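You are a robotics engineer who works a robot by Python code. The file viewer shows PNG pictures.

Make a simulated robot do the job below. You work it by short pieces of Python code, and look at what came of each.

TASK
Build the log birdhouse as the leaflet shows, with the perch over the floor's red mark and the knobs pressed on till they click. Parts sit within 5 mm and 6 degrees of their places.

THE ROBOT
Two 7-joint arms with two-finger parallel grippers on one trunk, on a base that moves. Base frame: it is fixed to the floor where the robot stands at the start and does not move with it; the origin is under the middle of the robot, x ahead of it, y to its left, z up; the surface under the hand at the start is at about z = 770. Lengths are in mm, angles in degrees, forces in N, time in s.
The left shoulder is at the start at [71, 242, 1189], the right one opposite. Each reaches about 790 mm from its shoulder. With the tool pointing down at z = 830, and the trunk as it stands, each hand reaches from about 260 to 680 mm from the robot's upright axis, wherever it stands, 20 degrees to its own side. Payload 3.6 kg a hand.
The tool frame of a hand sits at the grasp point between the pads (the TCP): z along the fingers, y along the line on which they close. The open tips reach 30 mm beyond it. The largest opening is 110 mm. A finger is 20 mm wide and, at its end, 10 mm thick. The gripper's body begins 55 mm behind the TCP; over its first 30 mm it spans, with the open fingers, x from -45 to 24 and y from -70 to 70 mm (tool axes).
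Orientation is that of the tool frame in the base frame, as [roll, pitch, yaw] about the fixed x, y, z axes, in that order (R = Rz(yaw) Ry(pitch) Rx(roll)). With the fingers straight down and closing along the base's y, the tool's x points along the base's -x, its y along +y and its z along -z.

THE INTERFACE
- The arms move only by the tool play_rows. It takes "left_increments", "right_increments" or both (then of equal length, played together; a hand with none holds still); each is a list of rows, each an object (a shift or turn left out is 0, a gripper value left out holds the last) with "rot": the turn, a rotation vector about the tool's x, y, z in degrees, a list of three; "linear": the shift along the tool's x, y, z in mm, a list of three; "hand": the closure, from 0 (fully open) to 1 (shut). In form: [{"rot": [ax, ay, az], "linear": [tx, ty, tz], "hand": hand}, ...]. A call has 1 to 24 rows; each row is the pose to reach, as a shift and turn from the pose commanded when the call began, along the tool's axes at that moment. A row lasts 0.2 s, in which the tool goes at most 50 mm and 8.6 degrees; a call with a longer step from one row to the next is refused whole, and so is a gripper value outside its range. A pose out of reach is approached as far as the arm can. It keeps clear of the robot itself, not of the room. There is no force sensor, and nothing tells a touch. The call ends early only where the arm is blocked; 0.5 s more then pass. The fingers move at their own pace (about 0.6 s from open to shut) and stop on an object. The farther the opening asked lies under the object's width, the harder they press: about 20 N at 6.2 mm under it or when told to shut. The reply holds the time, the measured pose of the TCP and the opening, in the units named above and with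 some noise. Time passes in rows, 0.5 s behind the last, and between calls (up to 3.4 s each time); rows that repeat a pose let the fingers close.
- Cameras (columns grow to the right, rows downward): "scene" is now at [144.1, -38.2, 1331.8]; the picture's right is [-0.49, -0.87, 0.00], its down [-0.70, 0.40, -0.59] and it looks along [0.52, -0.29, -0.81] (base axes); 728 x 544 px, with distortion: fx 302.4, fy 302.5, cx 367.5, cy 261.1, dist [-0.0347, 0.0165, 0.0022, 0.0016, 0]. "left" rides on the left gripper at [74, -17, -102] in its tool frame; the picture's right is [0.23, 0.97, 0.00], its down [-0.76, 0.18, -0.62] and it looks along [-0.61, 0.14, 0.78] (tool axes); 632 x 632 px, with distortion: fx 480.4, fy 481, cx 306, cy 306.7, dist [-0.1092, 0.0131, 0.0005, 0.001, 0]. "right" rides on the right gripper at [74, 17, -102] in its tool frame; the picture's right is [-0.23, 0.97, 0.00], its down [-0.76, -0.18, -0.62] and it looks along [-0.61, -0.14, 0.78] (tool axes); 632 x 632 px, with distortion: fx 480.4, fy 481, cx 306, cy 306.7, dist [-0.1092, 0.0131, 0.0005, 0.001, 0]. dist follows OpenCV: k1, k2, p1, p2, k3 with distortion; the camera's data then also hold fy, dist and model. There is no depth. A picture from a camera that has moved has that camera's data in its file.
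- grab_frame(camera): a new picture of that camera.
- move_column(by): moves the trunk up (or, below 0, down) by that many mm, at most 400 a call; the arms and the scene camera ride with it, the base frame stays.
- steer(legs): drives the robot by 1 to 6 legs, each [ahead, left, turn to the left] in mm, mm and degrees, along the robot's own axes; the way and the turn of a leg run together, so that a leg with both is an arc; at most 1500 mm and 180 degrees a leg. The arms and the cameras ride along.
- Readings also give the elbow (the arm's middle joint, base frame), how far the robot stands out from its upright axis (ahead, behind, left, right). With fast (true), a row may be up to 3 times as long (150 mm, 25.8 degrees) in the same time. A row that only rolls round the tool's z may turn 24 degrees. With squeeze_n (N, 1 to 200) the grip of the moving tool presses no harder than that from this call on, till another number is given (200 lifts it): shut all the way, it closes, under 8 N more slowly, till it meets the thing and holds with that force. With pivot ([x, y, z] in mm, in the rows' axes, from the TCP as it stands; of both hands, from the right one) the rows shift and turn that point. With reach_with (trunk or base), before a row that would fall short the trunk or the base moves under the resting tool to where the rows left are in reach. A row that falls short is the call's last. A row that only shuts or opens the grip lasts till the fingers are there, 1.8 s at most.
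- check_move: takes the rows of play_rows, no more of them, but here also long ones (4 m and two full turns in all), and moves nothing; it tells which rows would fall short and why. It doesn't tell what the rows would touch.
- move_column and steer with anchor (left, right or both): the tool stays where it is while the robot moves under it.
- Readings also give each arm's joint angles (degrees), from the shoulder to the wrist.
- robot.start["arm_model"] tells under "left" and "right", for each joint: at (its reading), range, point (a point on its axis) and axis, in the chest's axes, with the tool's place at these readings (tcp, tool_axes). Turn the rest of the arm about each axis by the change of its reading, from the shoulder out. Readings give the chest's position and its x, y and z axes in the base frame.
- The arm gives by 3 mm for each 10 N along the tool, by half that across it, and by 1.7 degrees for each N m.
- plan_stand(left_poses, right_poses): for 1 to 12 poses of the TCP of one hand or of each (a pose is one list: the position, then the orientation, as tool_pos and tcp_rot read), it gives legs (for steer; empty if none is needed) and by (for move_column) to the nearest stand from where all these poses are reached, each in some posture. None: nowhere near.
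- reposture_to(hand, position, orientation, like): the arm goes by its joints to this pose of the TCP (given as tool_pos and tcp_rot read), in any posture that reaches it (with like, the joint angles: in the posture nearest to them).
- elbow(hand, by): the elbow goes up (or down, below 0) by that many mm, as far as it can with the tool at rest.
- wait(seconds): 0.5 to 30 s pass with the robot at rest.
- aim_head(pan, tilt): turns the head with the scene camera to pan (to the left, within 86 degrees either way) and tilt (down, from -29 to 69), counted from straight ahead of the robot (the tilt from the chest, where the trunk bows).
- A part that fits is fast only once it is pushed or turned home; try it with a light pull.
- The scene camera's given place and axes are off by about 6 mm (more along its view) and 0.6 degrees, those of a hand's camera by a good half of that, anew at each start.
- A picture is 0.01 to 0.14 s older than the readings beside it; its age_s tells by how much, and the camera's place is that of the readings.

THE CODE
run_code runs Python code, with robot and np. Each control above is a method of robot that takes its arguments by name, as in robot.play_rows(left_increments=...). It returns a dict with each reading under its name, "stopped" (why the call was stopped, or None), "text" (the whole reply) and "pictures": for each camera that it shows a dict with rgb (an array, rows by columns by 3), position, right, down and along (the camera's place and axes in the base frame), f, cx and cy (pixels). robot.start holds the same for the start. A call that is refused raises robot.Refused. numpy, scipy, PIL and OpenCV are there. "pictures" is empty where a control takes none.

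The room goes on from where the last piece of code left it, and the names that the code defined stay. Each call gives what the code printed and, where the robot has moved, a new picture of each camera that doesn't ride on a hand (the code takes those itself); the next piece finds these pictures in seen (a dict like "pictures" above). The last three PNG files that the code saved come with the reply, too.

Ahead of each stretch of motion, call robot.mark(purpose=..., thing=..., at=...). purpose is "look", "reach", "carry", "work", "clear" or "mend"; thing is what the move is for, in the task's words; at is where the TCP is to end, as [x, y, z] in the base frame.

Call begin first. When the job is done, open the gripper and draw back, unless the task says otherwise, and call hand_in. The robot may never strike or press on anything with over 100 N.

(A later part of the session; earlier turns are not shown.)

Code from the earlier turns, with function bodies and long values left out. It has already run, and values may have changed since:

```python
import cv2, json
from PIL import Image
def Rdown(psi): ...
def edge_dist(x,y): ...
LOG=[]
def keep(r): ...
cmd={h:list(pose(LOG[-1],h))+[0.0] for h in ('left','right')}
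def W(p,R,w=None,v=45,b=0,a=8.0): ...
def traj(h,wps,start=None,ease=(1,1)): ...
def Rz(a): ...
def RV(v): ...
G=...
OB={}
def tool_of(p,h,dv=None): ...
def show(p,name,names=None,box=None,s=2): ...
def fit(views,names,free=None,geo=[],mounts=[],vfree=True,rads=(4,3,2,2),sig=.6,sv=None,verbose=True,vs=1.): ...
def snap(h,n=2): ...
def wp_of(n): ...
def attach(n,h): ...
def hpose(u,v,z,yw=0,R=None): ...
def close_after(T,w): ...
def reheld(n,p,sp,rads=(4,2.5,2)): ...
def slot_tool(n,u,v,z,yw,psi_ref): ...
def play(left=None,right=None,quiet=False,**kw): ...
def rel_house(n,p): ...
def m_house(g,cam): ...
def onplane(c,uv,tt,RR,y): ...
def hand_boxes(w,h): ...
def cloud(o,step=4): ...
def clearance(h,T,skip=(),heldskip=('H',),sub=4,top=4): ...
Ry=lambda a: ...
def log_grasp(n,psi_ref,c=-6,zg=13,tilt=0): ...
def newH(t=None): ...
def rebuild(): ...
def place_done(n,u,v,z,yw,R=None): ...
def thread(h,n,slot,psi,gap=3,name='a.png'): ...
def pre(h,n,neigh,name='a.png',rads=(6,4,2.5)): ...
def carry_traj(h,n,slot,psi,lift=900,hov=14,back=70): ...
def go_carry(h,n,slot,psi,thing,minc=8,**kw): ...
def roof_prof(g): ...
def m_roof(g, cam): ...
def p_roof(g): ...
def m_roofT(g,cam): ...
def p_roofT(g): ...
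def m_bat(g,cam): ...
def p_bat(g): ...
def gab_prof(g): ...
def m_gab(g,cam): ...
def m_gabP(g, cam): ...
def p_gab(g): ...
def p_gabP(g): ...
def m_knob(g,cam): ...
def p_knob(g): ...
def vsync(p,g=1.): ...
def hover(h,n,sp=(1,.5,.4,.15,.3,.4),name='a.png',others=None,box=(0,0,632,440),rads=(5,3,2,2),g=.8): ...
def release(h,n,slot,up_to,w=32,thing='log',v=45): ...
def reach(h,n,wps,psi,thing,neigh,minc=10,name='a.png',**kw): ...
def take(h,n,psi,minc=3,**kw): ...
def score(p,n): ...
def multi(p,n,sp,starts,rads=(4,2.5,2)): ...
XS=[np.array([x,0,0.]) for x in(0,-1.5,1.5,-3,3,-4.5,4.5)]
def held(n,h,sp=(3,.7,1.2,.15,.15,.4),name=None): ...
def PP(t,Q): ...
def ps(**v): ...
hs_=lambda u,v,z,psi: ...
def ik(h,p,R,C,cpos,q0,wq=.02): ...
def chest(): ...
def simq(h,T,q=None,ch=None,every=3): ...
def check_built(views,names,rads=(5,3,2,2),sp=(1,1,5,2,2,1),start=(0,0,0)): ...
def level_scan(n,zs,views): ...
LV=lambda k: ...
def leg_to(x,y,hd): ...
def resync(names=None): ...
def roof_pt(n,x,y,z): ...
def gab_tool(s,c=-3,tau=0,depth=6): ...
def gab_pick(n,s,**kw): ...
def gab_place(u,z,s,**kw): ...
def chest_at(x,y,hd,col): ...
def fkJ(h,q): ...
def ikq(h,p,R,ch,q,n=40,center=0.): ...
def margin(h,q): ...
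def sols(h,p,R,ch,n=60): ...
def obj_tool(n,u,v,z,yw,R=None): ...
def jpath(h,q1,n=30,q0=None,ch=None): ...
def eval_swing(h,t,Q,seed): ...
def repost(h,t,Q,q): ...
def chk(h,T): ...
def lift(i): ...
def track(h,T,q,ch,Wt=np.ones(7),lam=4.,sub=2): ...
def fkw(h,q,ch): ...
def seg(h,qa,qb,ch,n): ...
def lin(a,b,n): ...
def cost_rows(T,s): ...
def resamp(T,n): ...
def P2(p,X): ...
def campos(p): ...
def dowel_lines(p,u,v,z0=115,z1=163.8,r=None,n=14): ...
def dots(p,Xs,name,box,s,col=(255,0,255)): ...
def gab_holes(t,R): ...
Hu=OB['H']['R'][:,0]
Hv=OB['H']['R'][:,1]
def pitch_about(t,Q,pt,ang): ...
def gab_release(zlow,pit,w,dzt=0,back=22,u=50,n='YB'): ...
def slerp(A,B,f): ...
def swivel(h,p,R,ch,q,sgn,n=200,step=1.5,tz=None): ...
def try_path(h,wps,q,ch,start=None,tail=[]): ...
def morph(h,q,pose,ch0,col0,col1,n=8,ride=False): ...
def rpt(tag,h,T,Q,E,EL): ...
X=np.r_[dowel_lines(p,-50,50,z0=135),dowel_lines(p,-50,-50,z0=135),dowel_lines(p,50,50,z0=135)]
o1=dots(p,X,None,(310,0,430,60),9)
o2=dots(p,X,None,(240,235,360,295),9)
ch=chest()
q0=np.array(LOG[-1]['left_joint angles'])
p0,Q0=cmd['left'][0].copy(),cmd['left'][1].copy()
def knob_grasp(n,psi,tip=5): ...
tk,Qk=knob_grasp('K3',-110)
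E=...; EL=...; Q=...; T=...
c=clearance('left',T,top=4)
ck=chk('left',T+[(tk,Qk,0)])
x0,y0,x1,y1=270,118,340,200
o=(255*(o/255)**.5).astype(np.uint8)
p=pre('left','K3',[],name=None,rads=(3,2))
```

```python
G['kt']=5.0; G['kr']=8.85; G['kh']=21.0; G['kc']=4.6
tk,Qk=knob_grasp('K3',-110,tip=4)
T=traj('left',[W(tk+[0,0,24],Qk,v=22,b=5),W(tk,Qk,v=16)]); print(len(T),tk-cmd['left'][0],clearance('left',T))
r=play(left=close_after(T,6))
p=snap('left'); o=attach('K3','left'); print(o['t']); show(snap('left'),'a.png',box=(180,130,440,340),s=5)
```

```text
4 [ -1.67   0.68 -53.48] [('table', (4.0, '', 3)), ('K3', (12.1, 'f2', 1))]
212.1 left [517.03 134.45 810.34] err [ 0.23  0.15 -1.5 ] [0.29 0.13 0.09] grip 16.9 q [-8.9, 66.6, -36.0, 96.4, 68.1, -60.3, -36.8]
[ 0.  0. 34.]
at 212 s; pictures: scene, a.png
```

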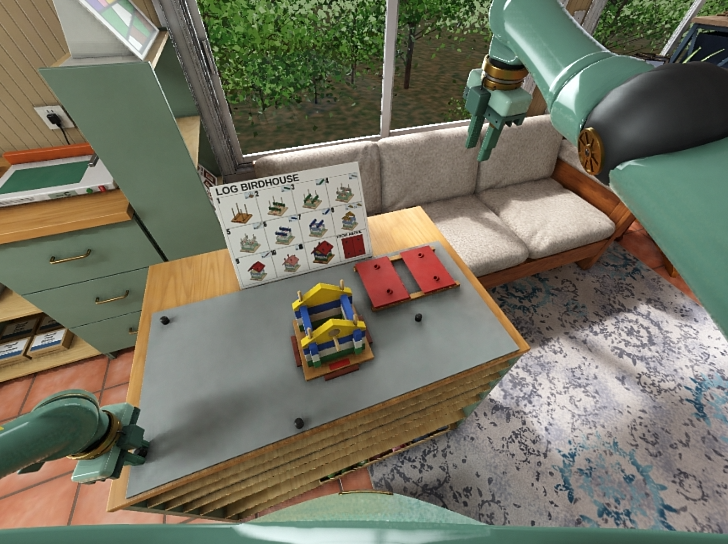

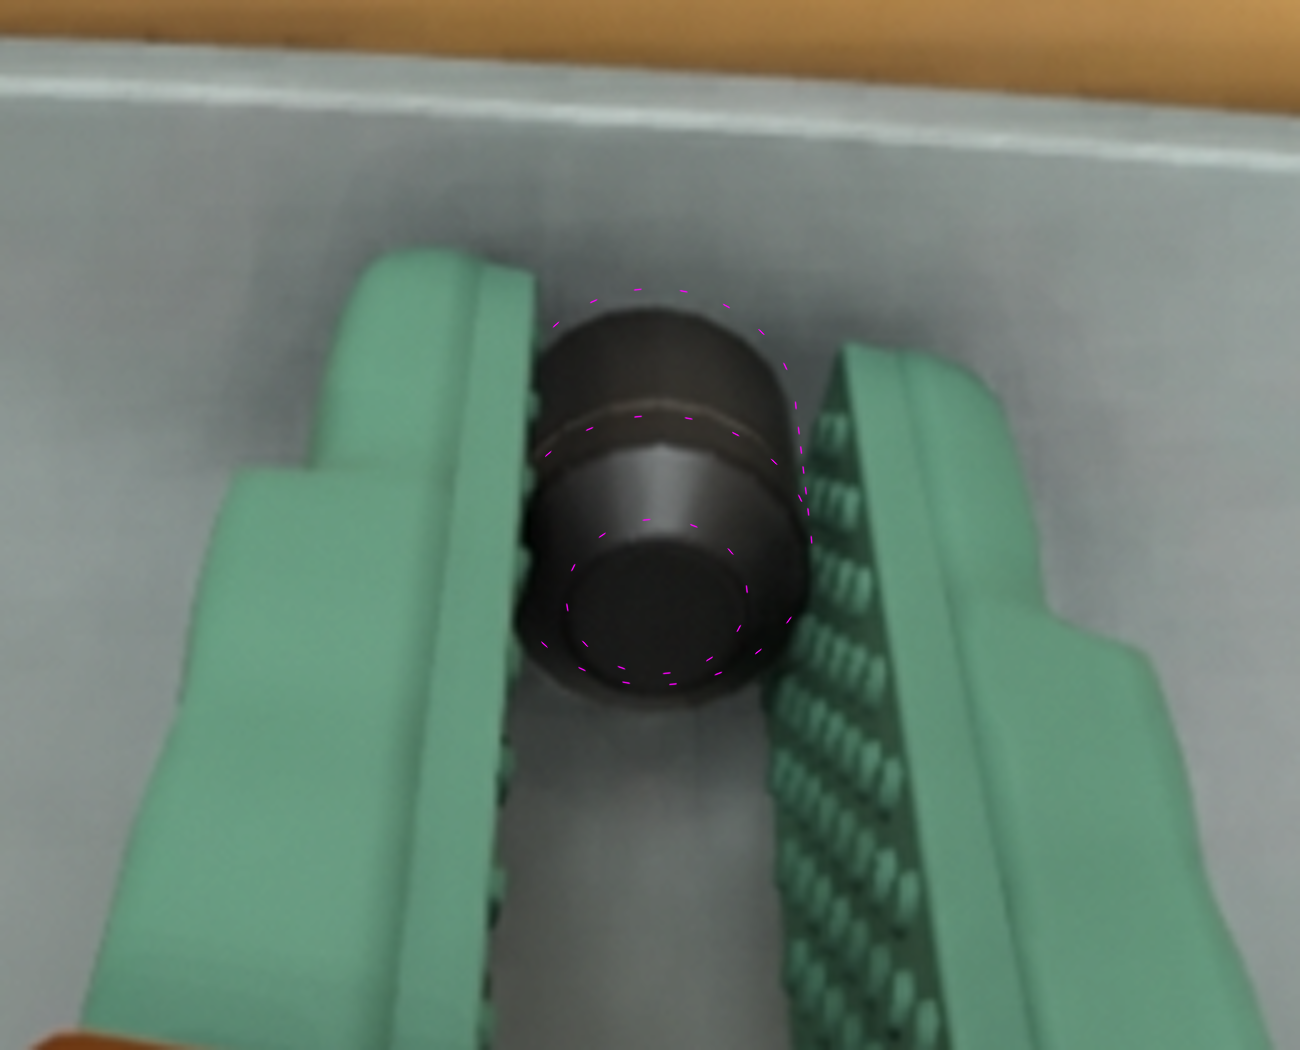

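```python
p=snap('left'); o=OB['K3']; o['t']=np.array([-.3,0,32.7]); multi(p,'K3',(1.5,.5,.8,.2,.2,.01),XS[:3],rads=(3,2)); show(p,'a.png',box=(180,130,440,340),s=4)
RR_R=RV([-35,0,0])@Rz(90) if False else np.c_[[0,np.cos(np.radians(35)),np.sin(np.radians(35))],[-1,0,0],[0,-np.sin(np.radians(35)),np.cos(np.radians(35))]]
RR_L=Rz(180)@RR_R; ZR=144.2
def col_tool(yc,s=1,tip=1.):   # tool in the panel frame; s=1: camera on the eave side
    Q=np.diag([-1.,1,-1]) if s==1 else np.diag([1.,-1,-1]); return np.array([3.*np.tan(np.radians(35)),yc,30+tip]),Q
def roof_pick(n,yc,s=1,tip=1.):
    t,R=wp_of(n); a,Q=col_tool(yc,s,tip); return t+R@(a+[0,0,G['rz']+G['rt']]),R@Q
def roof_place(side,yc,z,s=1):
    t,R=hpose(0,50*side,z,0,RR_L if side>0 else RR_R); a,Q=col_tool(yc,s); return t+R@a,R@Q
def knob_place(u,v,z,psi): return hpose(u,v,z+33)[0],Rdown(psi)
def wr(h,chx,t,Q):
    pt=fkJ(h,np.zeros(7)+[0,0,0,30,0,0,0])[3]; P,A,_,pt=fkJ(h,np.array([0,0,0,30,0,0,0.])); S=chx[0]@pt[1]+chx[1]; return np.linalg.norm(t-Q[:,2]*190-S)
RP={'RBf':roof_pick('RB',50),'RAf':roof_pick('RA',50),'RAb':roof_pick('RA',-50),'plR':roof_place(-1,50,ZR+50),'plLb':roof_place(1,50,ZR+50),'plLf':roof_place(1,-50,ZR+50),'K1':knob_grasp('K1',80),'K2':knob_grasp('K2',80),'dFR':knob_place(-50,-50,190,80),'dBR':knob_place(50,-50,190,80)}
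LP={'K4':knob_grasp('K4',80),'K2':knob_grasp('K2',80),'dFL':knob_place(-50,50,190,80),'dBL':knob_place(50,50,190,80)}
print(round(wr('right',chest(),*cmd['right'][:2])),'= stretched')
for st in [(89.7,-155.9,-30.3,-120),(89.7,-155.9,-20,-120),(89.7,-155.9,-12,-120),(89.7,-155.9,-12,-60),(89.7,-155.9,-5,-120),(89.7,-155.9,-10,-160),(95,-125,-12,-120)]:
    cx=chest_at(*st); print(st,round(edge_dist(*st[:2])),{k:round(wr('right',cx,*v)) for k,v in RP.items()},{k:round(wr('left',cx,*v)) for k,v in LP.items()})
print(ps(right_poses=[PP(*RP[k]) for k in('RBf','RAf','plR','plLb','K1','dFR','dBR')],left_poses=[PP(*LP[k]) for k in('K4','dFL','dBL')]))
print(ps(right_poses=[PP(*RP[k]) for k in('RBf','RAb','plR','plLf','K1','dFR','dBR')],left_poses=[PP(*LP[k]) for k in('K4','dFL','dBL')]))
```

```text
scores [0.62, 0.61, 0.23]
K3 in hand [-0.69 -0.03 32.46] [-180.     -0.02   70.  ] sd [0.42 0.23 0.73 0.2  0.2  0.01]
605 = stretched
(89.7, -155.9, -30.3, -120) 301 {'RBf': 567, 'RAf': 544, 'RAb': 643, 'plR': 419, 'plLb': 628, 'plLf': 549, 'K1': 453, 'K2': 423, 'dFR': 447, 'dBR': 540} {'K4': 519, 'K2': 213, 'dFL': 358, 'dBL': 434}
(89.7, -155.9, -20, -120) 301 {'RBf': 528, 'RAf': 501, 'RAb': 600, 'plR': 376, 'plLb': 587, 'plLf': 511, 'K1': 412, 'K2': 388, 'dFR': 404, 'dBR': 497} {'K4': 552, 'K2': 260, 'dFL': 405, 'dBL': 482}
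(89.7, -155.9, -12, -120) 301 {'RBf': 502, 'RAf': 469, 'RAb': 568, 'plR': 344, 'plLb': 555, 'plLf': 480, 'K1': 383, 'K2': 359, 'dFR': 371, 'dBR': 463} {'K4': 582, 'K2': 296, 'dFL': 442, 'dBL': 520}
(89.7, -155.9, -12, -60) 301 {'RBf': 535, 'RAf': 503, 'RAb': 601, 'plR': 360, 'plLb': 568, 'plLf': 491, 'K1': 421, 'K2': 390, 'dFR': 379, 'dBR': 475} {'K4': 615, 'K2': 331, 'dFL': 447, 'dBL': 529}
(89.7, -155.9, -5, -120) 301 {'RBf': 483, 'RAf': 444, 'RAb': 542, 'plR': 319, 'plLb': 525, 'plLf': 452, 'K1': 360, 'K2': 332, 'dFR': 343, 'dBR': 435} {'K4': 612, 'K2': 327, 'dFL': 473, 'dBL': 552}
(89.7, -155.9, -10, -160) 301 {'RBf': 479, 'RAf': 442, 'RAb': 542, 'plR': 334, 'plLb': 541, 'plLf': 470, 'K1': 355, 'K2': 336, 'dFR': 364, 'dBR': 453} {'K4': 572, 'K2': 288, 'dFL': 453, 'dBL': 527}
(95, -125, -12, -120) 302 {'RBf': 515, 'RAf': 472, 'RAb': 571, 'plR': 348, 'plLb': 537, 'plLf': 459, 'K1': 391, 'K2': 335, 'dFR': 363, 'dBR': 457} {'K4': 579, 'K2': 319, 'dFL': 462, 'dBL': 537}
([[0.0, 75.0, 0.0], [0.0, 0.0, 15.0]], -300.0, (128, -91, -15), 276)
([[0.0, 0.0, 15.0]], -400.0, (90, -156, -15), 301)
at 212 s; pictures: scene, a.png
```

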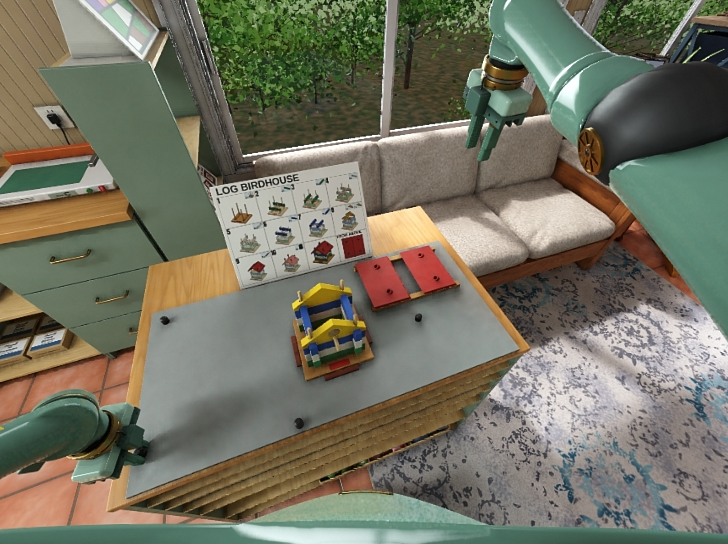

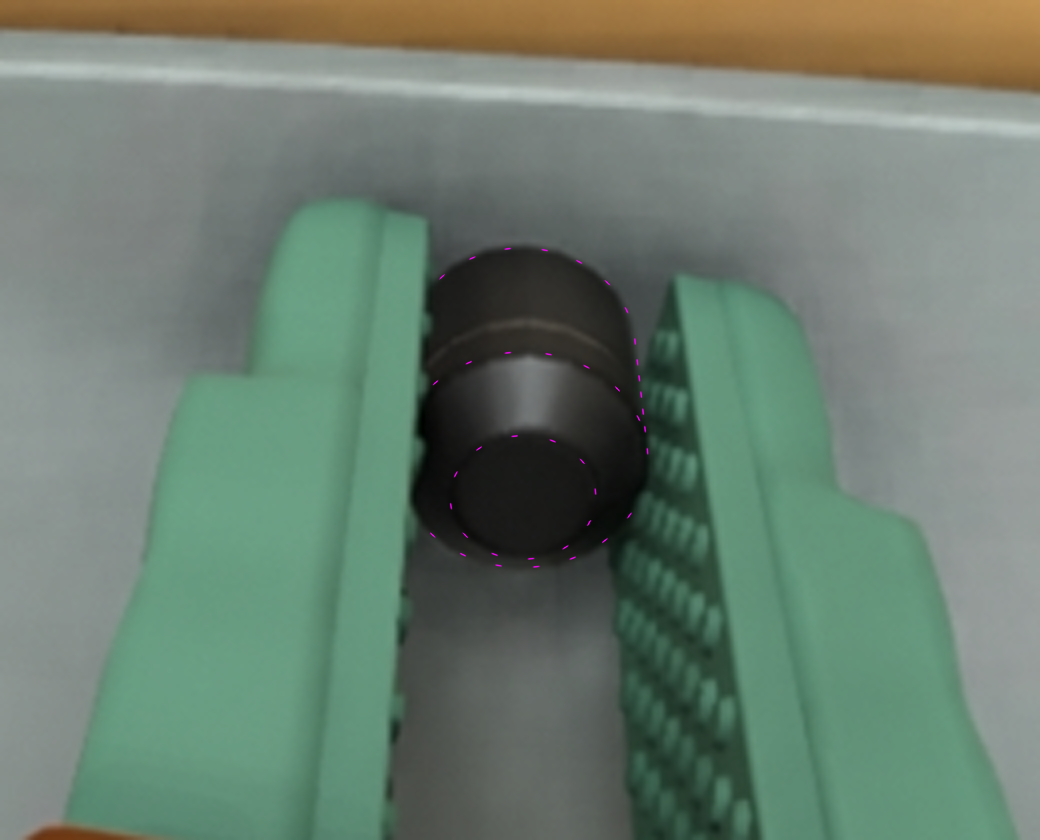

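```python
def roof_paths(h,n,yc,side,start,s=1,turn=1):
    tp_,Qp_=roof_pick(n,yc,s); th,Qh_=roof_place(side,yc,ZR+48,s); tl,_=roof_place(side,yc,ZR+2,s)
    reach_=[W(tp_+[0,0,50],Qp_,b=10),W(tp_,Qp_)]
    if side<0: carry_=[W(tp_+[0,0,60],Qp_,b=30),W((tp_+th)/2*[1,1,0]+[0,0,1020],slerp(Qp_,Qh_,.5),b=60),W(th,Qh_),W(tl,Qh_)]
    else:
        Qy=Rz(turn*90)@Qp_; Qz=Rz(turn*179.9)@Qp_
        carry_=[W(tp_+[0,0,70],Qp_,b=30),W(tp_*[1,1,0]+[0,60,1030],Rz(turn*60)@Qp_,b=60),W([600,-330,1060],Rz(turn*135)@Qp_,b=60),W(th+[0,0,15],Qh_),W(tl,Qh_)]
    return reach_,carry_,(tp_,Qp_),(tl,Qh_)
for st in [(89.7,-155.9,-13,-130),(89.7,-155.9,-10,-160),(89.7,-155.9,-13,-100)]:
    cx=chest_at(*st); print(st)
    for k in ('RBf','plR','RAf','plLb','plLf'):
        print('  ',k,[(q.round().astype(int).tolist(),int(el[2])) for q,el in sols('right',*RP[k],cx,14)[:3]])
```

```text
(89.7, -155.9, -13, -130)
   RBf [([73, 50, -46, 79, 113, -128, -28], 968), ([90, 56, -76, 79, -133, 109, 75], 1024), ([77, -12, 54, 79, 2, -144, -87], 932)]
   plR [([76, 41, -34, 121, 143, -120, 23], 969), ([130, 57, -101, 121, 145, -71, -15], 1144), ([-31, 128, 55, 121, -58, 59, 119], 1202)]
   RAf [([91, 43, -77, 89, 117, -113, -11], 1013), ([108, 43, -102, 89, -116, 95, 105], 1071)]
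   plLb []
   plLf [([139, -8, -108, 85, -110, 136, -62], 1224)]
(89.7, -155.9, -10, -160)
   RBf [([76, 59, -47, 86, 121, -129, -24], 962), ([97, 64, -79, 86, -130, 111, 76], 1014), ([-41, 123, 39, 86, 134, -81, -48], 1116)]
   plR [([-20, 123, 52, 124, -57, 64, 121], 1178), ([84, 49, -35, 124, -109, 115, 127], 974), ([108, 60, -66, 124, -89, 92, 131], 1051)]
   RAf [([97, 51, -79, 97, 123, -114, -6], 1005), ([-48, 135, 52, 97, 129, -81, -24], 1117), ([143, -23, 147, 97, -109, -61, -117], 1182)]
   plLb [([141, -10, -117, 63, -116, 142, -85], 1189)]
   plLf [([146, -4, -108, 89, -107, 138, -61], 1219)]
(89.7, -155.9, -13, -100)
   RBf [([71, 48, -50, 74, 107, -120, -35], 994), ([92, 53, -87, 74, -124, 99, 78], 1060), ([71, -9, 49, 74, 79, 141, -12], 942)]
   plR [([85, 51, -55, 120, 135, -97, 4], 1045), ([-44, 127, 62, 120, 146, -60, -26], 1199), ([-36, 130, 52, 120, -58, 54, 118], 1227)]
   RAf [([76, 38, -61, 85, 110, -121, -11], 990)]
   plLb [([125, -16, -114, 53, -128, 142, -87], 1189)]
   plLf []
at 212 s; pictures: none, as the robot has not moved
```

```python
def best_margin(h,t,Q,cx,seed):
    q,e,el=ikq(h,t,Q,cx,seed)
    if e>.5: return -1,q,el
    for k in range(10):
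        q2,e2,el2=ikq(h,t,Q,cx,q,center=1)
        if e2<.5: q,el=q2,el2
    return margin(h,q),q,el
b0=np.array([89.7,-155.9,0]); out=[]
for s in (0,50,100,140):
  for f in (0,20):
    for hd in (-20,-12,-4):
      for col in (-120,-70,-20):
        b=b0+s*Hv+f*Hu; cx=chest_at(b[0],b[1],hd,col)
        dr={k:round(wr('right',cx,*v)) for k,v in RP.items()}; dl={k:round(wr('left',cx,*v)) for k,v in LP.items()}
        if max(dr[k] for k in('RBf','RAf','plLb','dBR'))>592 or max(dl[k] for k in('K4','dFL','dBL'))>597: continue
        m,q,el=best_margin('right',*RP['plLb'],cx,[135,-10,-115,60,-120,140,-85])
        out.append((round(m),s,f,hd,col,q.round().astype(int).tolist(),int(el[2]),dr['RBf'],dr['plLb'],dl['K4'],dl['dBL']))
for o_ in sorted(out,reverse=True)[:14]: print(o_)
```

```text
(29, 140, 20, -12, -120, [137, 12, -118, 90, -119, 130, -73], 1228, 552, 465, 558, 591)
(29, 50, 20, -4, -120, [137, 9, -118, 87, -115, 133, -67], 1228, 486, 476, 593, 568)
(28, 140, 20, -12, -70, [126, 11, -119, 87, -122, 126, -70], 1243, 576, 477, 586, 597)
(28, 100, 20, -12, -120, [136, 5, -117, 85, -117, 131, -72], 1226, 530, 483, 556, 564)
(27, 100, 20, -12, -70, [126, 4, -118, 81, -120, 127, -70], 1239, 554, 495, 583, 570)
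(27, 100, 0, -12, -120, [135, 4, -118, 79, -118, 131, -77], 1219, 546, 501, 576, 578)
(23, 140, 20, -20, -120, [135, 0, -115, 79, -119, 130, -79], 1220, 572, 499, 523, 555)
(23, 0, 20, -4, -120, [135, 0, -118, 77, -114, 135, -69], 1221, 462, 505, 597, 540)
(21, 140, 0, -20, -120, [133, -2, -116, 73, -121, 130, -83], 1211, 589, 517, 542, 569)
(20, 50, 20, -12, -120, [135, -3, -116, 76, -116, 134, -74], 1218, 505, 509, 557, 532)
(19, 50, 20, -12, -70, [124, -4, -116, 72, -121, 130, -72], 1229, 531, 520, 584, 538)
(18, 50, 0, -12, -120, [133, -5, -117, 70, -118, 135, -79], 1210, 522, 526, 577, 547)
(17, 100, 20, -20, -120, [134, -6, -114, 73, -119, 133, -80], 1212, 551, 517, 521, 527)
(16, 100, 20, -20, -70, [123, -7, -115, 69, -124, 129, -78], 1224, 577, 528, 549, 534)
at 212 s; pictures: none, as the robot has not moved
```

```python
bS=b0+95*Hv+4*Hu; ST=(bS[0],bS[1],-13,-120); cx=chest_at(*ST); print(ST,edge_dist(*ST[:2]))
def flips(h,t,Q,cx,q):
    out=[]
    for a in range(-150,151,60):
        for b in range(-150,151,60):
            s=np.array(q,float); s[4]=a; s[5]=-q[5]; s[6]=b
            q2,e,el=ikq(h,t,Q,cx,s)
            if e<.5 and np.sign(q2[5])!=np.sign(q[5]):
                m,q2,el=best_margin(h,t,Q,cx,q2)
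                if not any(np.abs(q2-o[1]).max()<15 for o in out): out.append((round(m),q2.round(),int(el[2])))
    return out
for nm,ps_ in [('plLb',RP['plLb']),('plLb low',roof_place(1,50,ZR+2)),('plLb s-1',roof_place(1,50,ZR+50,-1)),('plLf',RP['plLf'])]:
    m,q,el=best_margin('right',*ps_,cx,[135,0,-115,80,-120,135,-75 if 's-1' not in nm else 105]); print(nm,round(m),q.round(),el.round(),flips('right',*ps_,cx,q))
for nm in ('RAf','RBf','plR'):
    m,q,el=best_margin('right',*RP[nm],cx,[108,43,-102,89,-116,95,105]); print(nm,round(m),q.round(),el.round(),flips('right',*RP[nm],cx,q))
```

```text
(np.float64(110.86098490586947), np.float64(-63.20041684120924), -13, -120) 298.04769335698865
plLb 25 [ 135.    2. -117.   78. -118.  132.  -77.] [ 440. -349. 1219.] [(5, array([ 132.,    3., -112.,   78.,  159., -138., -155.]), 1205)]
plLb low 25 [ 129.    2. -117.   80. -120.  128.  -71.] [ 453. -354. 1189.] [(12, array([ 123.,    5., -109.,   80.,  152., -139., -150.]), 1164), (0, array([ 146.,  -13., -146.,   80.,  163.,  -96.,  172.]), 1253)]
plLb s-1 25 [ 134.    2. -117.   78. -119.  133.  103.] [ 441. -350. 1218.] [(6, array([ 134.,    2., -116.,   78.,  158., -133.,   21.]), 1216)]
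plLf 31 [ 139.    8. -111.  103. -111.  130.  -57.] [ 420. -377. 1243.] [(2, array([ 145.,    6., -117.,  103.,  162., -121., -151.]), 1266)]
RAf 45 [ 102.   53.  -96.   84. -119.   97.   90.] [ 321. -577. 1065.] [(44, array([103.,  53., -98.,  84., 120., -96., -32.]), 1068), (48, array([  88.,   52.,  -75.,   84.,  116., -109.,  -26.]), 1024), (6, array([  70.,  -17.,   46.,   84.,   14., -152.,  -74.]), 918), (40, array([  75.,   48.,  -54.,   84.,  113., -124.,  -21.]), 980)]
RBf 48 [ 101.   58.  -96.   63. -116.   97.   62.] [ 294. -591. 1063.] [(11, array([-55., 130.,  36.,  63., 144., -76., -72.]), 1129), (23, array([  76.,    6.,   50.,   63.,   12., -141.,  -88.]), 945), (46, array([  77.,   54.,  -51.,   63.,  109., -118.,  -50.]), 1000), (48, array([  88.,   57.,  -73.,   63.,  116., -107.,  -54.]), 1031)]
plR 26 [ 99.  70. -68. 118. -88.  94. 109.] [ 232. -612. 1078.] [(15, array([  87.,   67.,  -53.,  118.,  149., -101.,   -9.]), 1053)]
at 212 s; pictures: none, as the robot has not moved
```

```python
def col_tool(yc,s=1,tip=1.,lean=0,dx=0):   # tool in the panel frame; s=1: camera on the eave side; lean: toward the collar's axis
    Q=np.diag([-1.,1,-1]) if s==1 else np.diag([1.,-1,-1]); Q=RV([0,lean,0])@Q
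    c=np.array([3.*np.tan(np.radians(35))+dx,yc,tip+10*np.sin(np.radians(abs(lean)))])
    return c-30*Q[:,2],Q
def roof_pick(n,yc,**kw):
    t,R=wp_of(n); a,Q=col_tool(yc,**kw); return t+R@(a+[0,0,G['rz']+G['rt']]),R@Q
def roof_place(side,yc,z,**kw):
    t,R=hpose(0,50*side,z,0,RR_L if side>0 else RR_R); a,Q=col_tool(yc,**kw); return t+R@a,R@Q
def window(h,t,Q,cx,seed):
    q,e,el=ikq(h,t,Q,cx,seed)
    if e>.5: return None
    S=swivel(h,t,Q,cx,q,1,n=60,step=2)+swivel(h,t,Q,cx,q,-1,n=60,step=2)+[(q,el)]
    b=max(S,key=lambda s:margin(h,s[0])); return round(margin(h,b[0])),b[0].round().astype(int).tolist(),int(b[1][2]),len(S)
for st in [ST,(bS[0],bS[1],-13,-80),(*(b0+130*Hv+10*Hu)[:2],-14,-120),(*(b0+50*Hv+10*Hu)[:2],-14,-120)]:
    cx=chest_at(*st); print(np.round(st))
    for lean in (0,8,15):
        print('  ',lean,[window('right',*roof_place(1,50,ZR+z,lean=lean),cx,[125,3,-110,78,150,-138,-150]) for z in (45,2)])
```

```text
[ 111.  -63.  -13. -120.]
   0 [(7, [134, 2, -118, 78, 157, -131, -161], 1217, 26), (13, [128, 2, -116, 80, 151, -129, -158], 1187, 37)]
   8 [(10, [132, 8, -111, 81, 154, -128, -161], 1209, 32), (17, [123, 10, -106, 83, 147, -132, -155], 1166, 39)]
   15 [(13, [128, 14, -102, 84, 151, -130, -159], 1189, 36), (19, [117, 15, -96, 86, 145, -135, -153], 1140, 39)]
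[111. -63. -13. -80.]
   0 [(14, [123, 2, -113, 75, 150, -134, -158], 1214, 34), (20, [113, 4, -107, 75, 144, -139, -152], 1166, 37)]
   8 [(17, [117, 9, -102, 78, 147, -138, -154], 1191, 35), (22, [108, 10, -96, 79, 141, -142, -150], 1144, 39)]
   15 [(19, [113, 14, -92, 81, 145, -140, -153], 1169, 35), (22, [104, 14, -88, 82, 138, -142, -150], 1125, 38)]
[ 123.  -30.  -14. -120.]
   0 [(9, [135, 7, -118, 84, 155, -129, -162], 1222, 28), (15, [127, 8, -114, 85, 149, -131, -157], 1183, 37)]
   8 [(12, [131, 13, -109, 86, 152, -131, -160], 1204, 32), (18, [122, 15, -104, 88, 146, -134, -154], 1159, 38)]
   15 [(14, [126, 19, -100, 88, 150, -133, -158], 1182, 35), (19, [116, 20, -94, 90, 145, -137, -152], 1133, 38)]
[ 109. -109.  -14. -120.]
   0 [(3, [132, -6, -114, 70, 161, -137, -156], 1202, 11), (9, [126, -6, -113, 72, 155, -135, -154], 1172, 36)]
   8 [(7, [130, 0, -107, 74, 157, -134, -156], 1197, 31), (14, [123, 1, -105, 76, 150, -132, -154], 1165, 39)]
   15 [(11, [127, 5, -101, 77, 153, -131, -157], 1187, 37), (18, [120, 6, -98, 80, 146, -131, -154], 1151, 41)]
at 212 s; pictures: none, as the robot has not moved
```

```python
ST=(bS[0],bS[1],-13,-80); cx=chest_at(*ST)
print({k:round(wr('right',cx,*v)) for k,v in RP.items()},{k:round(wr('left',cx,*v)) for k,v in LP.items()})
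p0,Q0=cmd['left'][0].copy(),cmd['left'][1].copy(); wait_=np.array([590,70,950.])
T=traj('left',[W(p0+[0,0,40],Q0,v=25,b=25),W(wait_,Rdown(-100.4),v=40)]); print(len(T),clearance('left',T),chk('left',T))
leg=leg_to(*ST[:3]); print(leg)
robot.mark(purpose='carry',thing='knob',at=wait_.tolist())
play(left=T)
robot.mark(purpose='reach',thing='roof panel',at=roof_pick('RB',50)[0].round().tolist())
r=keep(robot.steer(legs=[leg],anchor='both')); print(r['text'])
```

```text
{'RBf': 563, 'RAf': 506, 'RAb': 602, 'plR': 369, 'plLb': 513, 'plLf': 427, 'K1': 436, 'K2': 316, 'dFR': 359, 'dBR': 457} {'K4': 589, 'K2': 380, 'dFL': 501, 'dBL': 572}
7 [('table', (6.6, '', 0))] every row is in reach
[-14.6, 94.3, 17.3]
214.8 left [591.67  72.95 950.01] err [1.67 2.95 0.01] [ 0.15 -0.02  0.06] grip 16.9 q [9.2, 72.1, -31.8, 107.4, 89.7, -88.4, -16.4]
time: 218.1
left_tool_pos: [592.1, 65.3, 945.5]
left_tcp_rot: [-179.8, -0.3, 79.2]
left_grip_width: 16.9
left_joint angles: [36.8, 35.6, -47.3, 93.8, 86.6, -116.1, -8.9]
left_elbow: [400.8, 281.8, 1135.5]
right_tool_pos: [549.6, -655.0, 1237.4]
right_tcp_rot: [-174.2, -2.4, -101.0]
right_grip_width: 33.6
right_joint angles: [74.4, 31.4, -11.9, 53.6, 98.5, -163.7, -30.9]
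right_elbow: [308.1, -522.7, 1283.9]
trunk travel left (down, up): [-458.0, 305.0]
robot x, y, heading: [110.5, -64.1, -13.8]
stands out: [616.0, 324.0, 485.0, 566.0]
chest position: [125.0, -68.9, 1343.8]
chest axes: [[0.9711, -0.2348, -0.0433], [0.235, 0.972, -0.0002], [0.0422, -0.01, 0.9991]]
head pan, tilt: [0.0, 47.9]
at 218 s; pictures: scene
```

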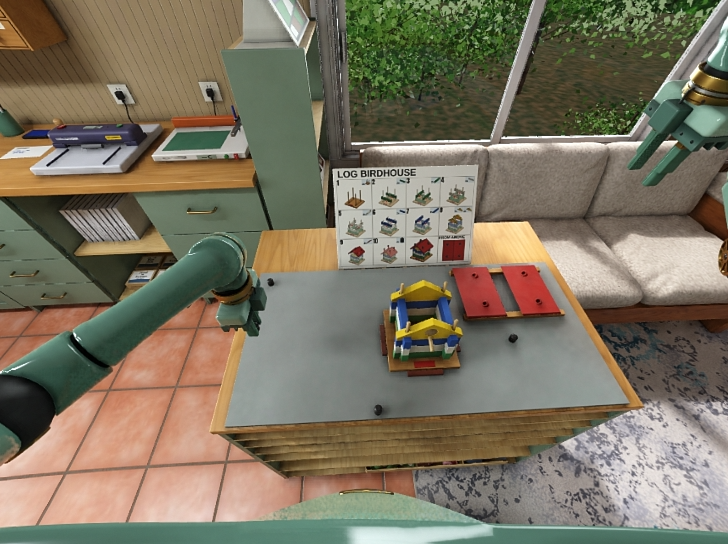

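```python
for h in ('left','right'):
    pp=snap(h,1); t,R=tool_of(pp,h); print(h,t,t-cmd[h][0]); cmd[h][0],cmd[h][1]=t,R
bx,by,bh=LOG[-1]['robot x, y, heading']
def chest_mix(f,col=-80):
    C0,c0=chest(); C1,c1=chest_at(bx,by,bh,col); return slerp(C0,C1,f),c0+(c1-c0)*f
def morph2(h,q,pose,ride,n=10):
    for f in np.linspace(0,1,n+1)[1:]:
        chx=chest_mix(f); Q,E,EL=track(h,[(pose[0]+([0,0,-230*f] if ride else 0),pose[1],0)],q,chx); q=Q[-1]
    return q.round(),E[-1].round(1),EL[-1].round()
qL=np.array(LOG[-1]['left_joint angles']); qR=np.array(LOG[-1]['right_joint angles'])
print('left anchor',morph2('left',qL,cmd['left'][:2],False))
S=swivel('left',*cmd['left'][:2],chest(),qL,1,n=100,step=2)
S2=swivel('left',*cmd['left'][:2],chest(),qL,-1,n=100,step=2)
for SS in (S,S2): print([s[1].round().tolist() for s in SS[::10]])
S=max((S,S2),key=lambda s:s[min(10,len(s)-1)][1][2])
for tz in (1200,1260): s=next(s for s in S if s[1][2]>tz); print(tz,s[0].round(),morph2('left',s[0],cmd['left'][:2],False))
tb,Qb=roof_pick('RB',50)
print('right ride',morph2('right',qR,cmd['right'][:2],True))
T,Q,E,EL=try_path('right',[W(tb+[0,0,290],Qb)],qR,chest()); rpt('r',"right",T,Q,E,EL); print(morph2('right',Q[-1],(tb+[0,0,290],Qb),True))
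p2=snap('scene'); fit([p2],['H','RA','RB','YF','YB','B3','B4','K1','K2','K4'],free=[],rads=(5,3,2),verbose=2,vs=3); show(p2,'a.png',box=(340,240,600,430),s=5)
```

```text
left [592.31  64.82 945.95] [ 2.31 -5.18 -4.05]
right [ 548.78 -653.66 1238.14] [-1.22 -4.25 -1.34]
left anchor (array([  83.,   49.,  -61.,  120.,  141., -142.,   35.]), np.float64(0.0), array([ 520.,  328., 1042.]))
[[404.0, 283.0, 1138.0], [424.0, 297.0, 1170.0], [443.0, 302.0, 1202.0], [459.0, 301.0, 1234.0], [474.0, 294.0, 1266.0], [488.0, 280.0, 1298.0], [499.0, 258.0, 1329.0]]
[[399.0, 279.0, 1131.0], [377.0, 253.0, 1101.0], [354.0, 216.0, 1075.0], [335.0, 171.0, 1060.0], [322.0, 127.0, 1056.0], [315.0, 89.0, 1060.0], [311.0, 57.0, 1070.0]]
1200 [ 56.  43. -77.  93.  92. -95.  -9.] (array([  96.,   52.,  -76.,  120.,  134., -125.,   24.]), np.float64(0.0), array([ 520.,  339., 1085.]))
1260 [  75.   43. -104.   93.   97.  -78.  -10.] (array([ 115.,   53.,  -99.,  120.,  130., -107.,   14.]), np.float64(0.0), array([ 516.,  343., 1144.]))
right ride (array([  77.,   49.,  -26.,   72.,  126., -161.,  -19.]), np.float64(0.2), array([ 289., -575., 1053.]))
r 4 end [  78.   26.  -20.   22.   66. -120.  -70.] E 0.3 mg 7 J4max 51.0 el [ 331. -500. 1300.] minel 1276.0
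(array([  68.,   33.,   -6.,   56.,   86., -148.,  -47.]), np.float64(0.2), array([ 333., -522.,  992.]))
n 539 med|r| 0.26 in 0.78
scene 218.1 [ 0.81 -0.89  0.42  0.05  0.02 -0.  ] [1.85 1.77 1.88 0.13 0.16 0.12]
at 218 s; pictures: a.png
```

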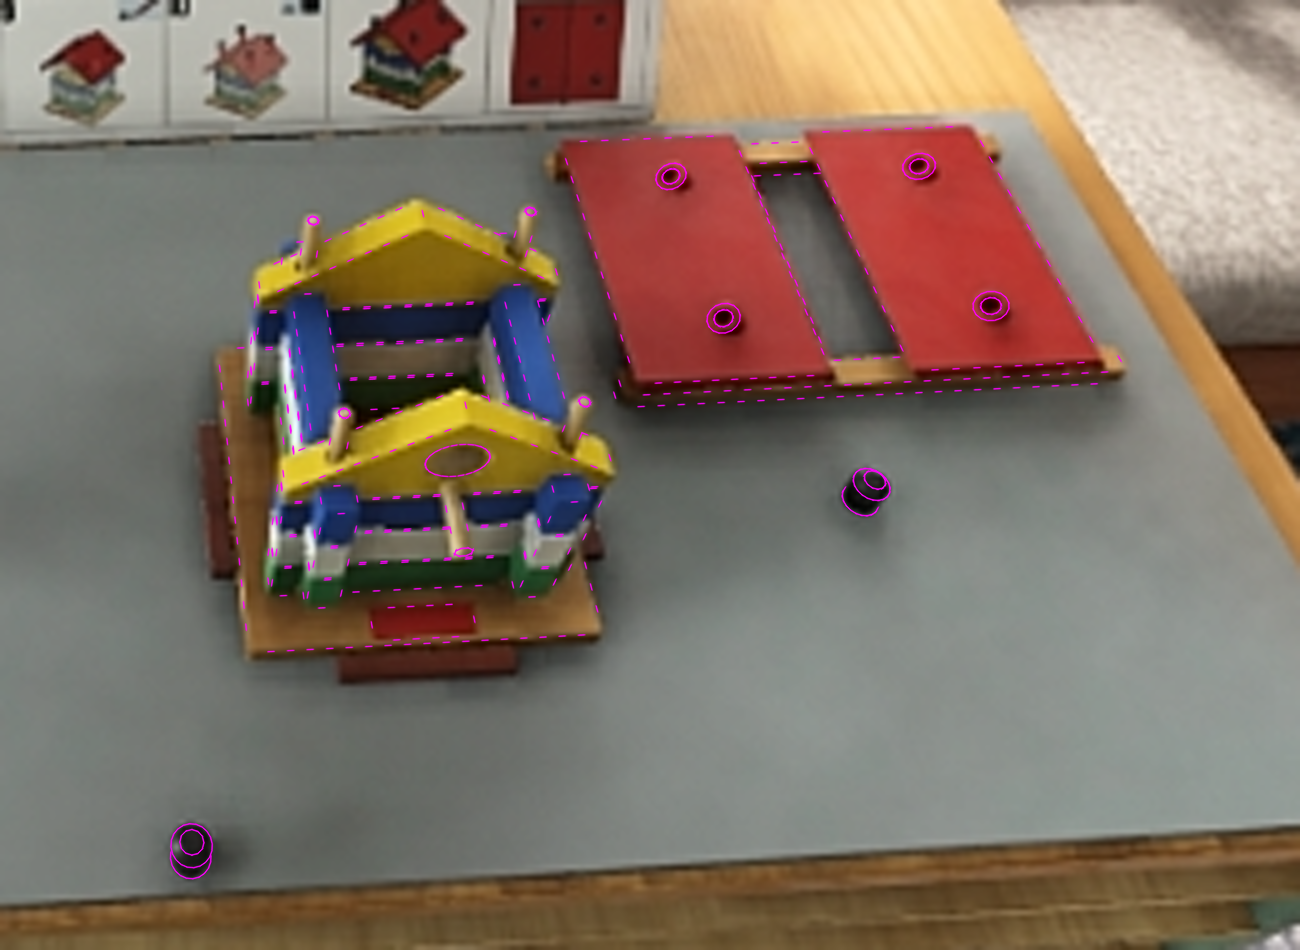

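```python
r=keep(robot.elbow(hand='right',by=130)); print(r['right_joint angles'],r['right_elbow'],r['right_tool_pos'],r['stopped'])
r=keep(robot.move_column(by=-230,anchor='left')); print(r['text'])
for h in ('left','right'):
    pp=snap(h,1); t,R=tool_of(pp,h); print(h,t,t-cmd[h][0]); cmd[h][0],cmd[h][1]=t,R
p=snap('right'); show(p,'a.png',box=(0,0,632,440),s=2.3)
```

```text
[114.1, 46.9, -116.2, 53.6, 137.1, -102.4, -57.4] [254.6, -564.8, 1417.5] [550.8, -653.8, 1238.4] None
time: 224.7
left_tool_pos: [591.8, 64.9, 947.1]
left_tcp_rot: [-179.7, -0.4, 79.2]
left_grip_width: 16.9
left_joint angles: [81.2, 52.9, -58.3, 122.6, 140.9, -140.4, 32.7]
left_elbow: [510.6, 327.7, 1043.8]
right_tool_pos: [550.3, -653.4, 1009.3]
right_tcp_rot: [-174.1, -2.4, -101.0]
right_grip_width: 33.6
right_joint angles: [104.9, 62.2, -76.1, 77.1, 127.5, -124.9, -35.2]
right_elbow: [253.5, -619.4, 1120.7]
trunk travel left (down, up): [-228.0, 535.0]
robot x, y, heading: [113.1, -63.9, -13.2]
stands out: [617.0, 324.0, 548.0, 570.0]
chest position: [188.5, -82.6, 1112.6]
chest axes: [[0.9479, -0.2288, -0.2217], [0.2347, 0.9721, 0.0001], [0.2155, -0.0521, 0.9751]]
head pan, tilt: [0.0, 47.9]
left [593.91  63.29 947.81] [ 1.6  -1.53  1.86]
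right [ 549.89 -654.38 1009.37] [   1.12   -0.71 -228.78]
at 225 s; pictures: scene, a.png
```

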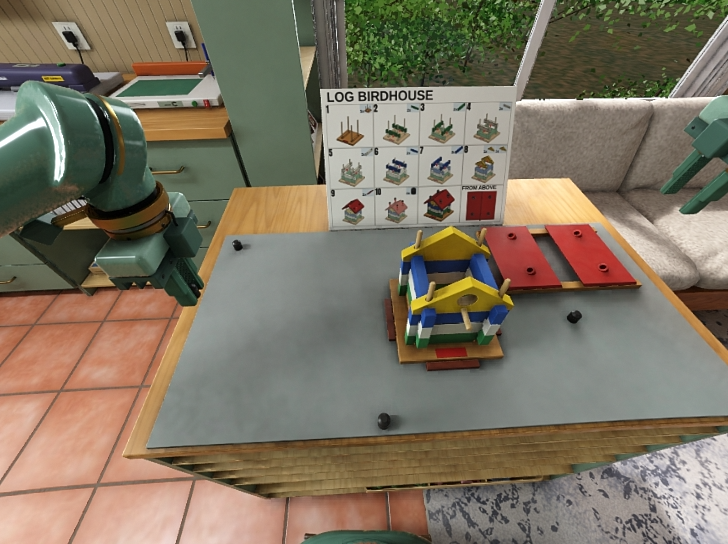

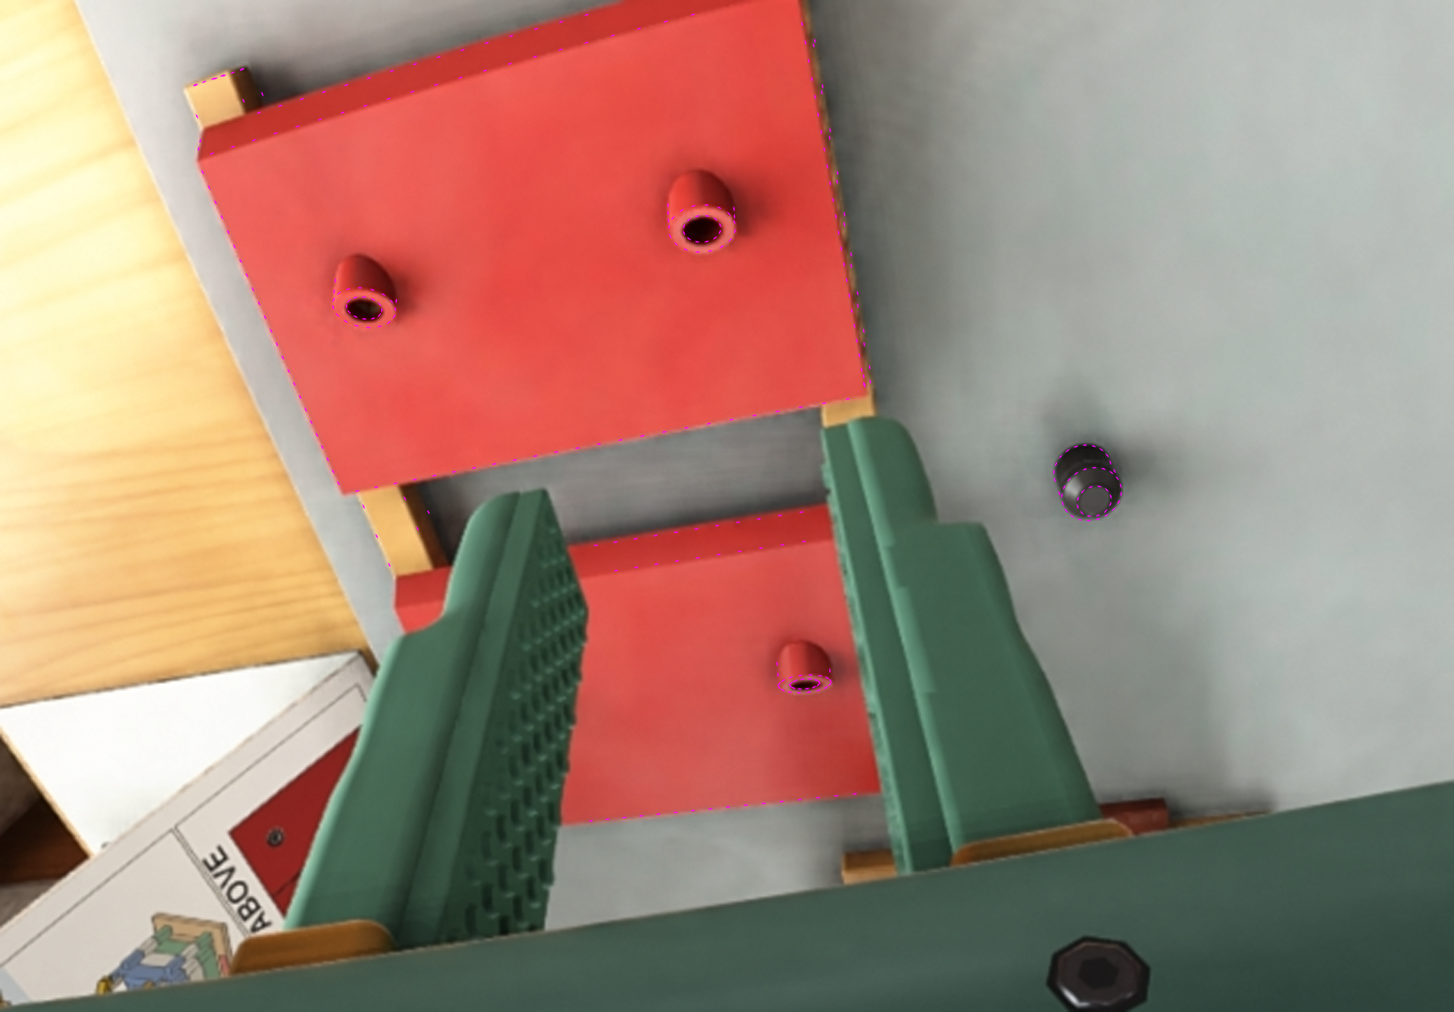

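```python
VW=[p]
fit([p],['RA','RB','K1','T1','T2'],free=[],rads=(4,3,2),verbose=2,vs=1.5); vsync(p)
ch=chest(); qR=np.array(LOG[-1]['right_joint angles'])
tb,Qb=roof_pick('RB',50); ta,Qa=roof_pick('RA',50)
hR,QR=roof_place(-1,50,ZR+48); lR,_=roof_place(-1,50,ZR+2); hL,QL_=roof_place(1,50,ZR+48); lL,_=roof_place(1,50,ZR+2)
print(tb,ta,hR,hL)
key=[(tb+[0,0,30],Qb),(tb,Qb),(tb+[0,0,70],Qb),(hR+[10,-90,10],slerp(Qb,QR,.8)),(hR,QR),(lR,QR),(lR-QR[:,2]*50,QR),(ta+[0,0,60],Qa),(ta,Qa),(ta+[0,-10,70],Qa),
     (ta*[1,1,0]+[0,0,1000],Rz(-50)@Qa),(np.array([600,-420,1050.]),Rz(-110)@Qa),(np.array([610,-320,1050.]),slerp(Rz(-160)@Qa,QL_,.4)),(hL,QL_),(lL,QL_),(lL-QL_[:,2]*50,QL_)]
print(chk('right',[k+(0,) for k in key]))
q=qR; prev=tuple(cmd['right'][:2])
for k in key:
    Q,E,EL=track('right',lin(prev,k,8),q,ch); q=Q[-1]; prev=k; print(k[0].round(),q.round(),E.max().round(1),EL[-1].round())
```

```text
n 307 med|r| 0.3 in 0.76
right 224.7 [ 0.26 -0.42 -0.56  0.02  0.04 -0.1 ] [0.49 0.46 0.36 0.08 0.09 0.06]
[ 571.95 -660.83  829.34] [ 599.18 -513.18  829.34] [ 494.55 -365.62  996.64] [ 616.85 -253.82  996.64]
right hand would fall short: row 14, 16 (row 14: joint 5, 7 at its end (1 is at the shoulder); short by 6.0 mm and 2.0 degrees; another posture of the arm reaches the last pose; with reach_with the robot looks for a place from which the rows are in reach)
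[ 572. -661.  859.] [  88.   54.  -76.   62.  115. -107.  -52.] 0.5 [ 290. -599. 1064.]
[ 572. -661.  829.] [  85.   53.  -76.   60.  113. -102.  -55.] 0.0 [ 292. -595. 1051.]
[ 572. -661.  899.] [  93.   55.  -76.   63.  119. -113.  -49.] 0.1 [ 289. -602. 1080.]
[ 505. -456. 1007.] [  98.   69.  -72.  106.  148. -106.  -21.] 0.0 [ 220. -627. 1106.]
[ 495. -366.  997.] [ 94.  66. -71. 118. 141. -89. -16.] 0.2 [ 234. -623. 1094.]
[ 495. -366.  951.] [ 87.  66. -72. 118. 135. -84. -21.] 0.1 [ 229. -623. 1077.]
[ 489. -394.  992.] [ 92.  69. -70. 116. 144. -91. -21.] 0.1 [ 215. -628. 1094.]
[ 599. -513.  889.] [  94.   49.  -81.   83.  120. -111.  -24.] 0.0 [ 319. -584. 1077.]
[ 599. -513.  829.] [  87.   48.  -81.   80.  112. -103.  -29.] 0.1 [ 319. -579. 1049.]
[ 599. -523.  899.] [  95.   49.  -81.   82.  121. -112.  -25.] 0.1 [ 317. -586. 1082.]
[ 599. -513. 1000.] [ 114.   48.  -92.   81.  137. -120.   31.] 0.2 [ 320. -582. 1151.]
[ 600. -420. 1050.] [ 130.   39. -108.   86.  148. -112.   98.] 0.4 [ 339. -545. 1221.]
[ 610. -320. 1050.] [ 142.   15. -125.   85.  153. -102.  161.] 0.0 [ 379. -434. 1291.]
[ 617. -254.  997.] [ 142.  -16. -144.   72.  162. -103.  170.] 23.4 [ 411. -278. 1277.]
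[ 617. -254.  951.] [ 138.  -18. -145.   73.  162.  -96.  170.] 21.5 [ 422. -271. 1256.]
[ 622. -226.  992.] [ 139.  -20. -143.   66.  162. -107.  170.] 39.3 [ 417. -259. 1261.]
at 225 s; pictures: scene
```

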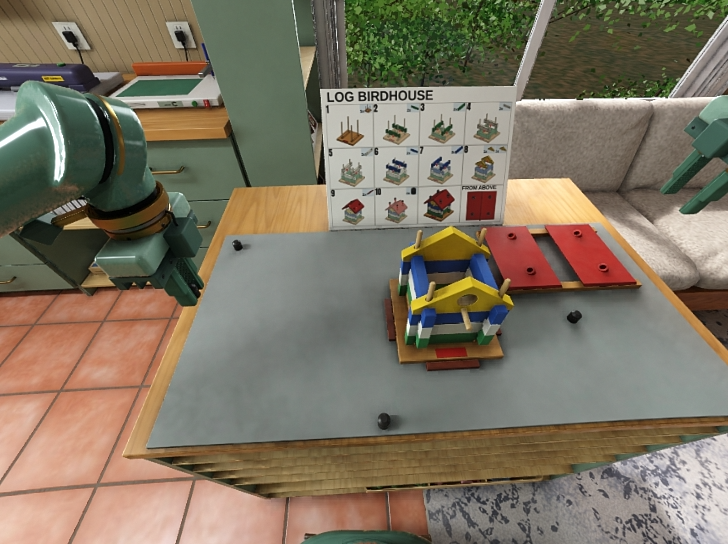

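```python
key=key[:9]+[(ta+[0,-10,70],Qa),
     (ta*[1,1,0]+[0,-10,990],Rz(45)@Qa),(np.array([610,-440,1045.]),Rz(110)@Qa),(np.array([612,-320,1045.]),slerp(Rz(160)@Qa,QL_,.4)),(hL,QL_),(lL,QL_),(lL-QL_[:,2]*50,QL_)]
print(chk('right',[k+(0,) for k in key]))
q=qR; prev=tuple(cmd['right'][:2])
for k in key:
    Q,E,EL=track('right',lin(prev,k,8),q,ch); q=Q[-1]; prev=k; print(k[0].round(),q.round(),E.max().round(1),EL[-1].round())
```

```text
right hand would fall short: row 16 (row 16: joint 3, 5, 7 at its end (1 is at the shoulder); short by 37.0 mm and 1.0 degrees; another posture of the arm reaches the last pose; with reach_with the robot looks for a place from which the rows are in reach)
[ 572. -661.  859.] [  88.   54.  -76.   62.  115. -107.  -52.] 0.5 [ 290. -599. 1064.]
[ 572. -661.  829.] [  85.   53.  -76.   60.  113. -102.  -55.] 0.0 [ 292. -595. 1051.]
[ 572. -661.  899.] [  93.   55.  -76.   63.  119. -113.  -49.] 0.1 [ 289. -602. 1080.]
[ 505. -456. 1007.] [  98.   69.  -72.  106.  148. -106.  -21.] 0.0 [ 220. -627. 1106.]
[ 495. -366.  997.] [ 94.  66. -71. 118. 141. -89. -16.] 0.2 [ 234. -623. 1094.]
[ 495. -366.  951.] [ 87.  66. -72. 118. 135. -84. -21.] 0.1 [ 229. -623. 1077.]
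[ 489. -394.  992.] [ 92.  69. -70. 116. 144. -91. -21.] 0.1 [ 215. -628. 1094.]
[ 599. -513.  889.] [  94.   49.  -81.   83.  120. -111.  -24.] 0.0 [ 319. -584. 1077.]
[ 599. -513.  829.] [  87.   48.  -81.   80.  112. -103.  -29.] 0.1 [ 319. -579. 1049.]
[ 599. -523.  899.] [  95.   49.  -81.   82.  121. -112.  -25.] 0.1 [ 317. -586. 1082.]
[ 599. -523.  990.] [ 102.   48.  -75.   80.  134. -131.  -59.] 0.1 [ 324. -583. 1113.]
[ 610. -440. 1045.] [ 104.   38.  -68.   82.  148. -148.  -99.] 0.2 [ 365. -549. 1125.]
[ 612. -320. 1045.] [ 110.   20.  -78.   82.  161. -162. -127.] 0.4 [ 423. -469. 1153.]
[ 617. -254.  997.] [ 114.    1.  -99.   72.  162. -162. -134.] 0.5 [ 454. -371. 1167.]
[ 617. -254.  951.] [ 107.    1.  -96.   73.  154. -162. -132.] 0.4 [ 459. -374. 1127.]
[ 622. -226.  992.] [ 114.   -4.  -99.   67.  161. -162. -134.] 0.3 [ 458. -342. 1162.]
at 225 s; pictures: scene
```

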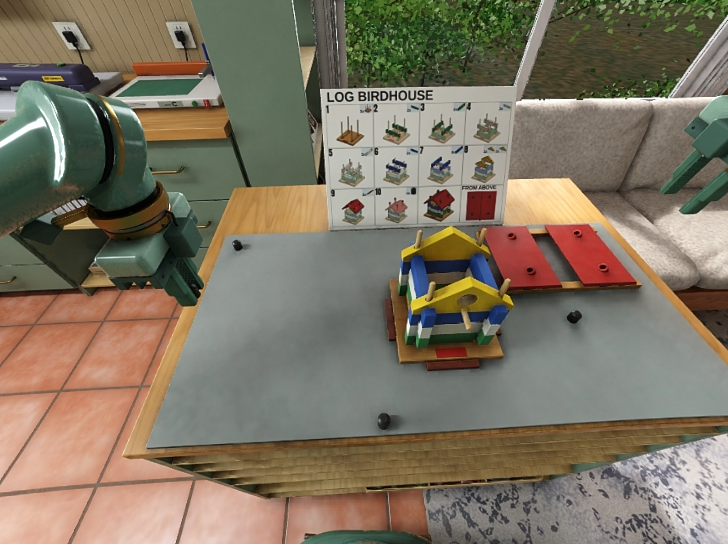

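```python
T=traj('right',[W(tb+[0,0,70],Qb,w=32,v=42,b=20),W(tb+[0,0,18],Qb,v=30)]); print(len(T),clearance('right',T))
robot.mark(purpose='reach',thing='roof panel',at=tb.round().tolist())
play(right=T)
p=pre('right','RB',['T1'],name='a.png'); VW.append(p)
show(p,'b.png',box=(220,110,420,290),s=6)
```

```text
6 [('RB', (9.8, 'f2', 5)), ('T1', (27.5, 'f1', 5)), ('table', (39.5, '', 5)), ('K1', (83.7, 'f3', 5))]
227.0 right [ 570.15 -659.64  849.68] err [-1.8   1.19  2.34] [-0.17 -0.16 -0.02] grip 32.2 q [86.0, 54.6, -74.2, 63.5, 113.7, -105.8, -52.0]
n 119 med|r| 0.38 in 0.83
right 227.0 [ 0.02 -0.02 -1.12 -0.05  0.02  0.  ] [0.6  0.92 0.28 0.11 0.1  0.12]
RB [ 621.46 -670.74    0.  ] 79.79 moved [0.7  1.16 0.  ]
at 227 s; pictures: scene, a.png, b.png
```

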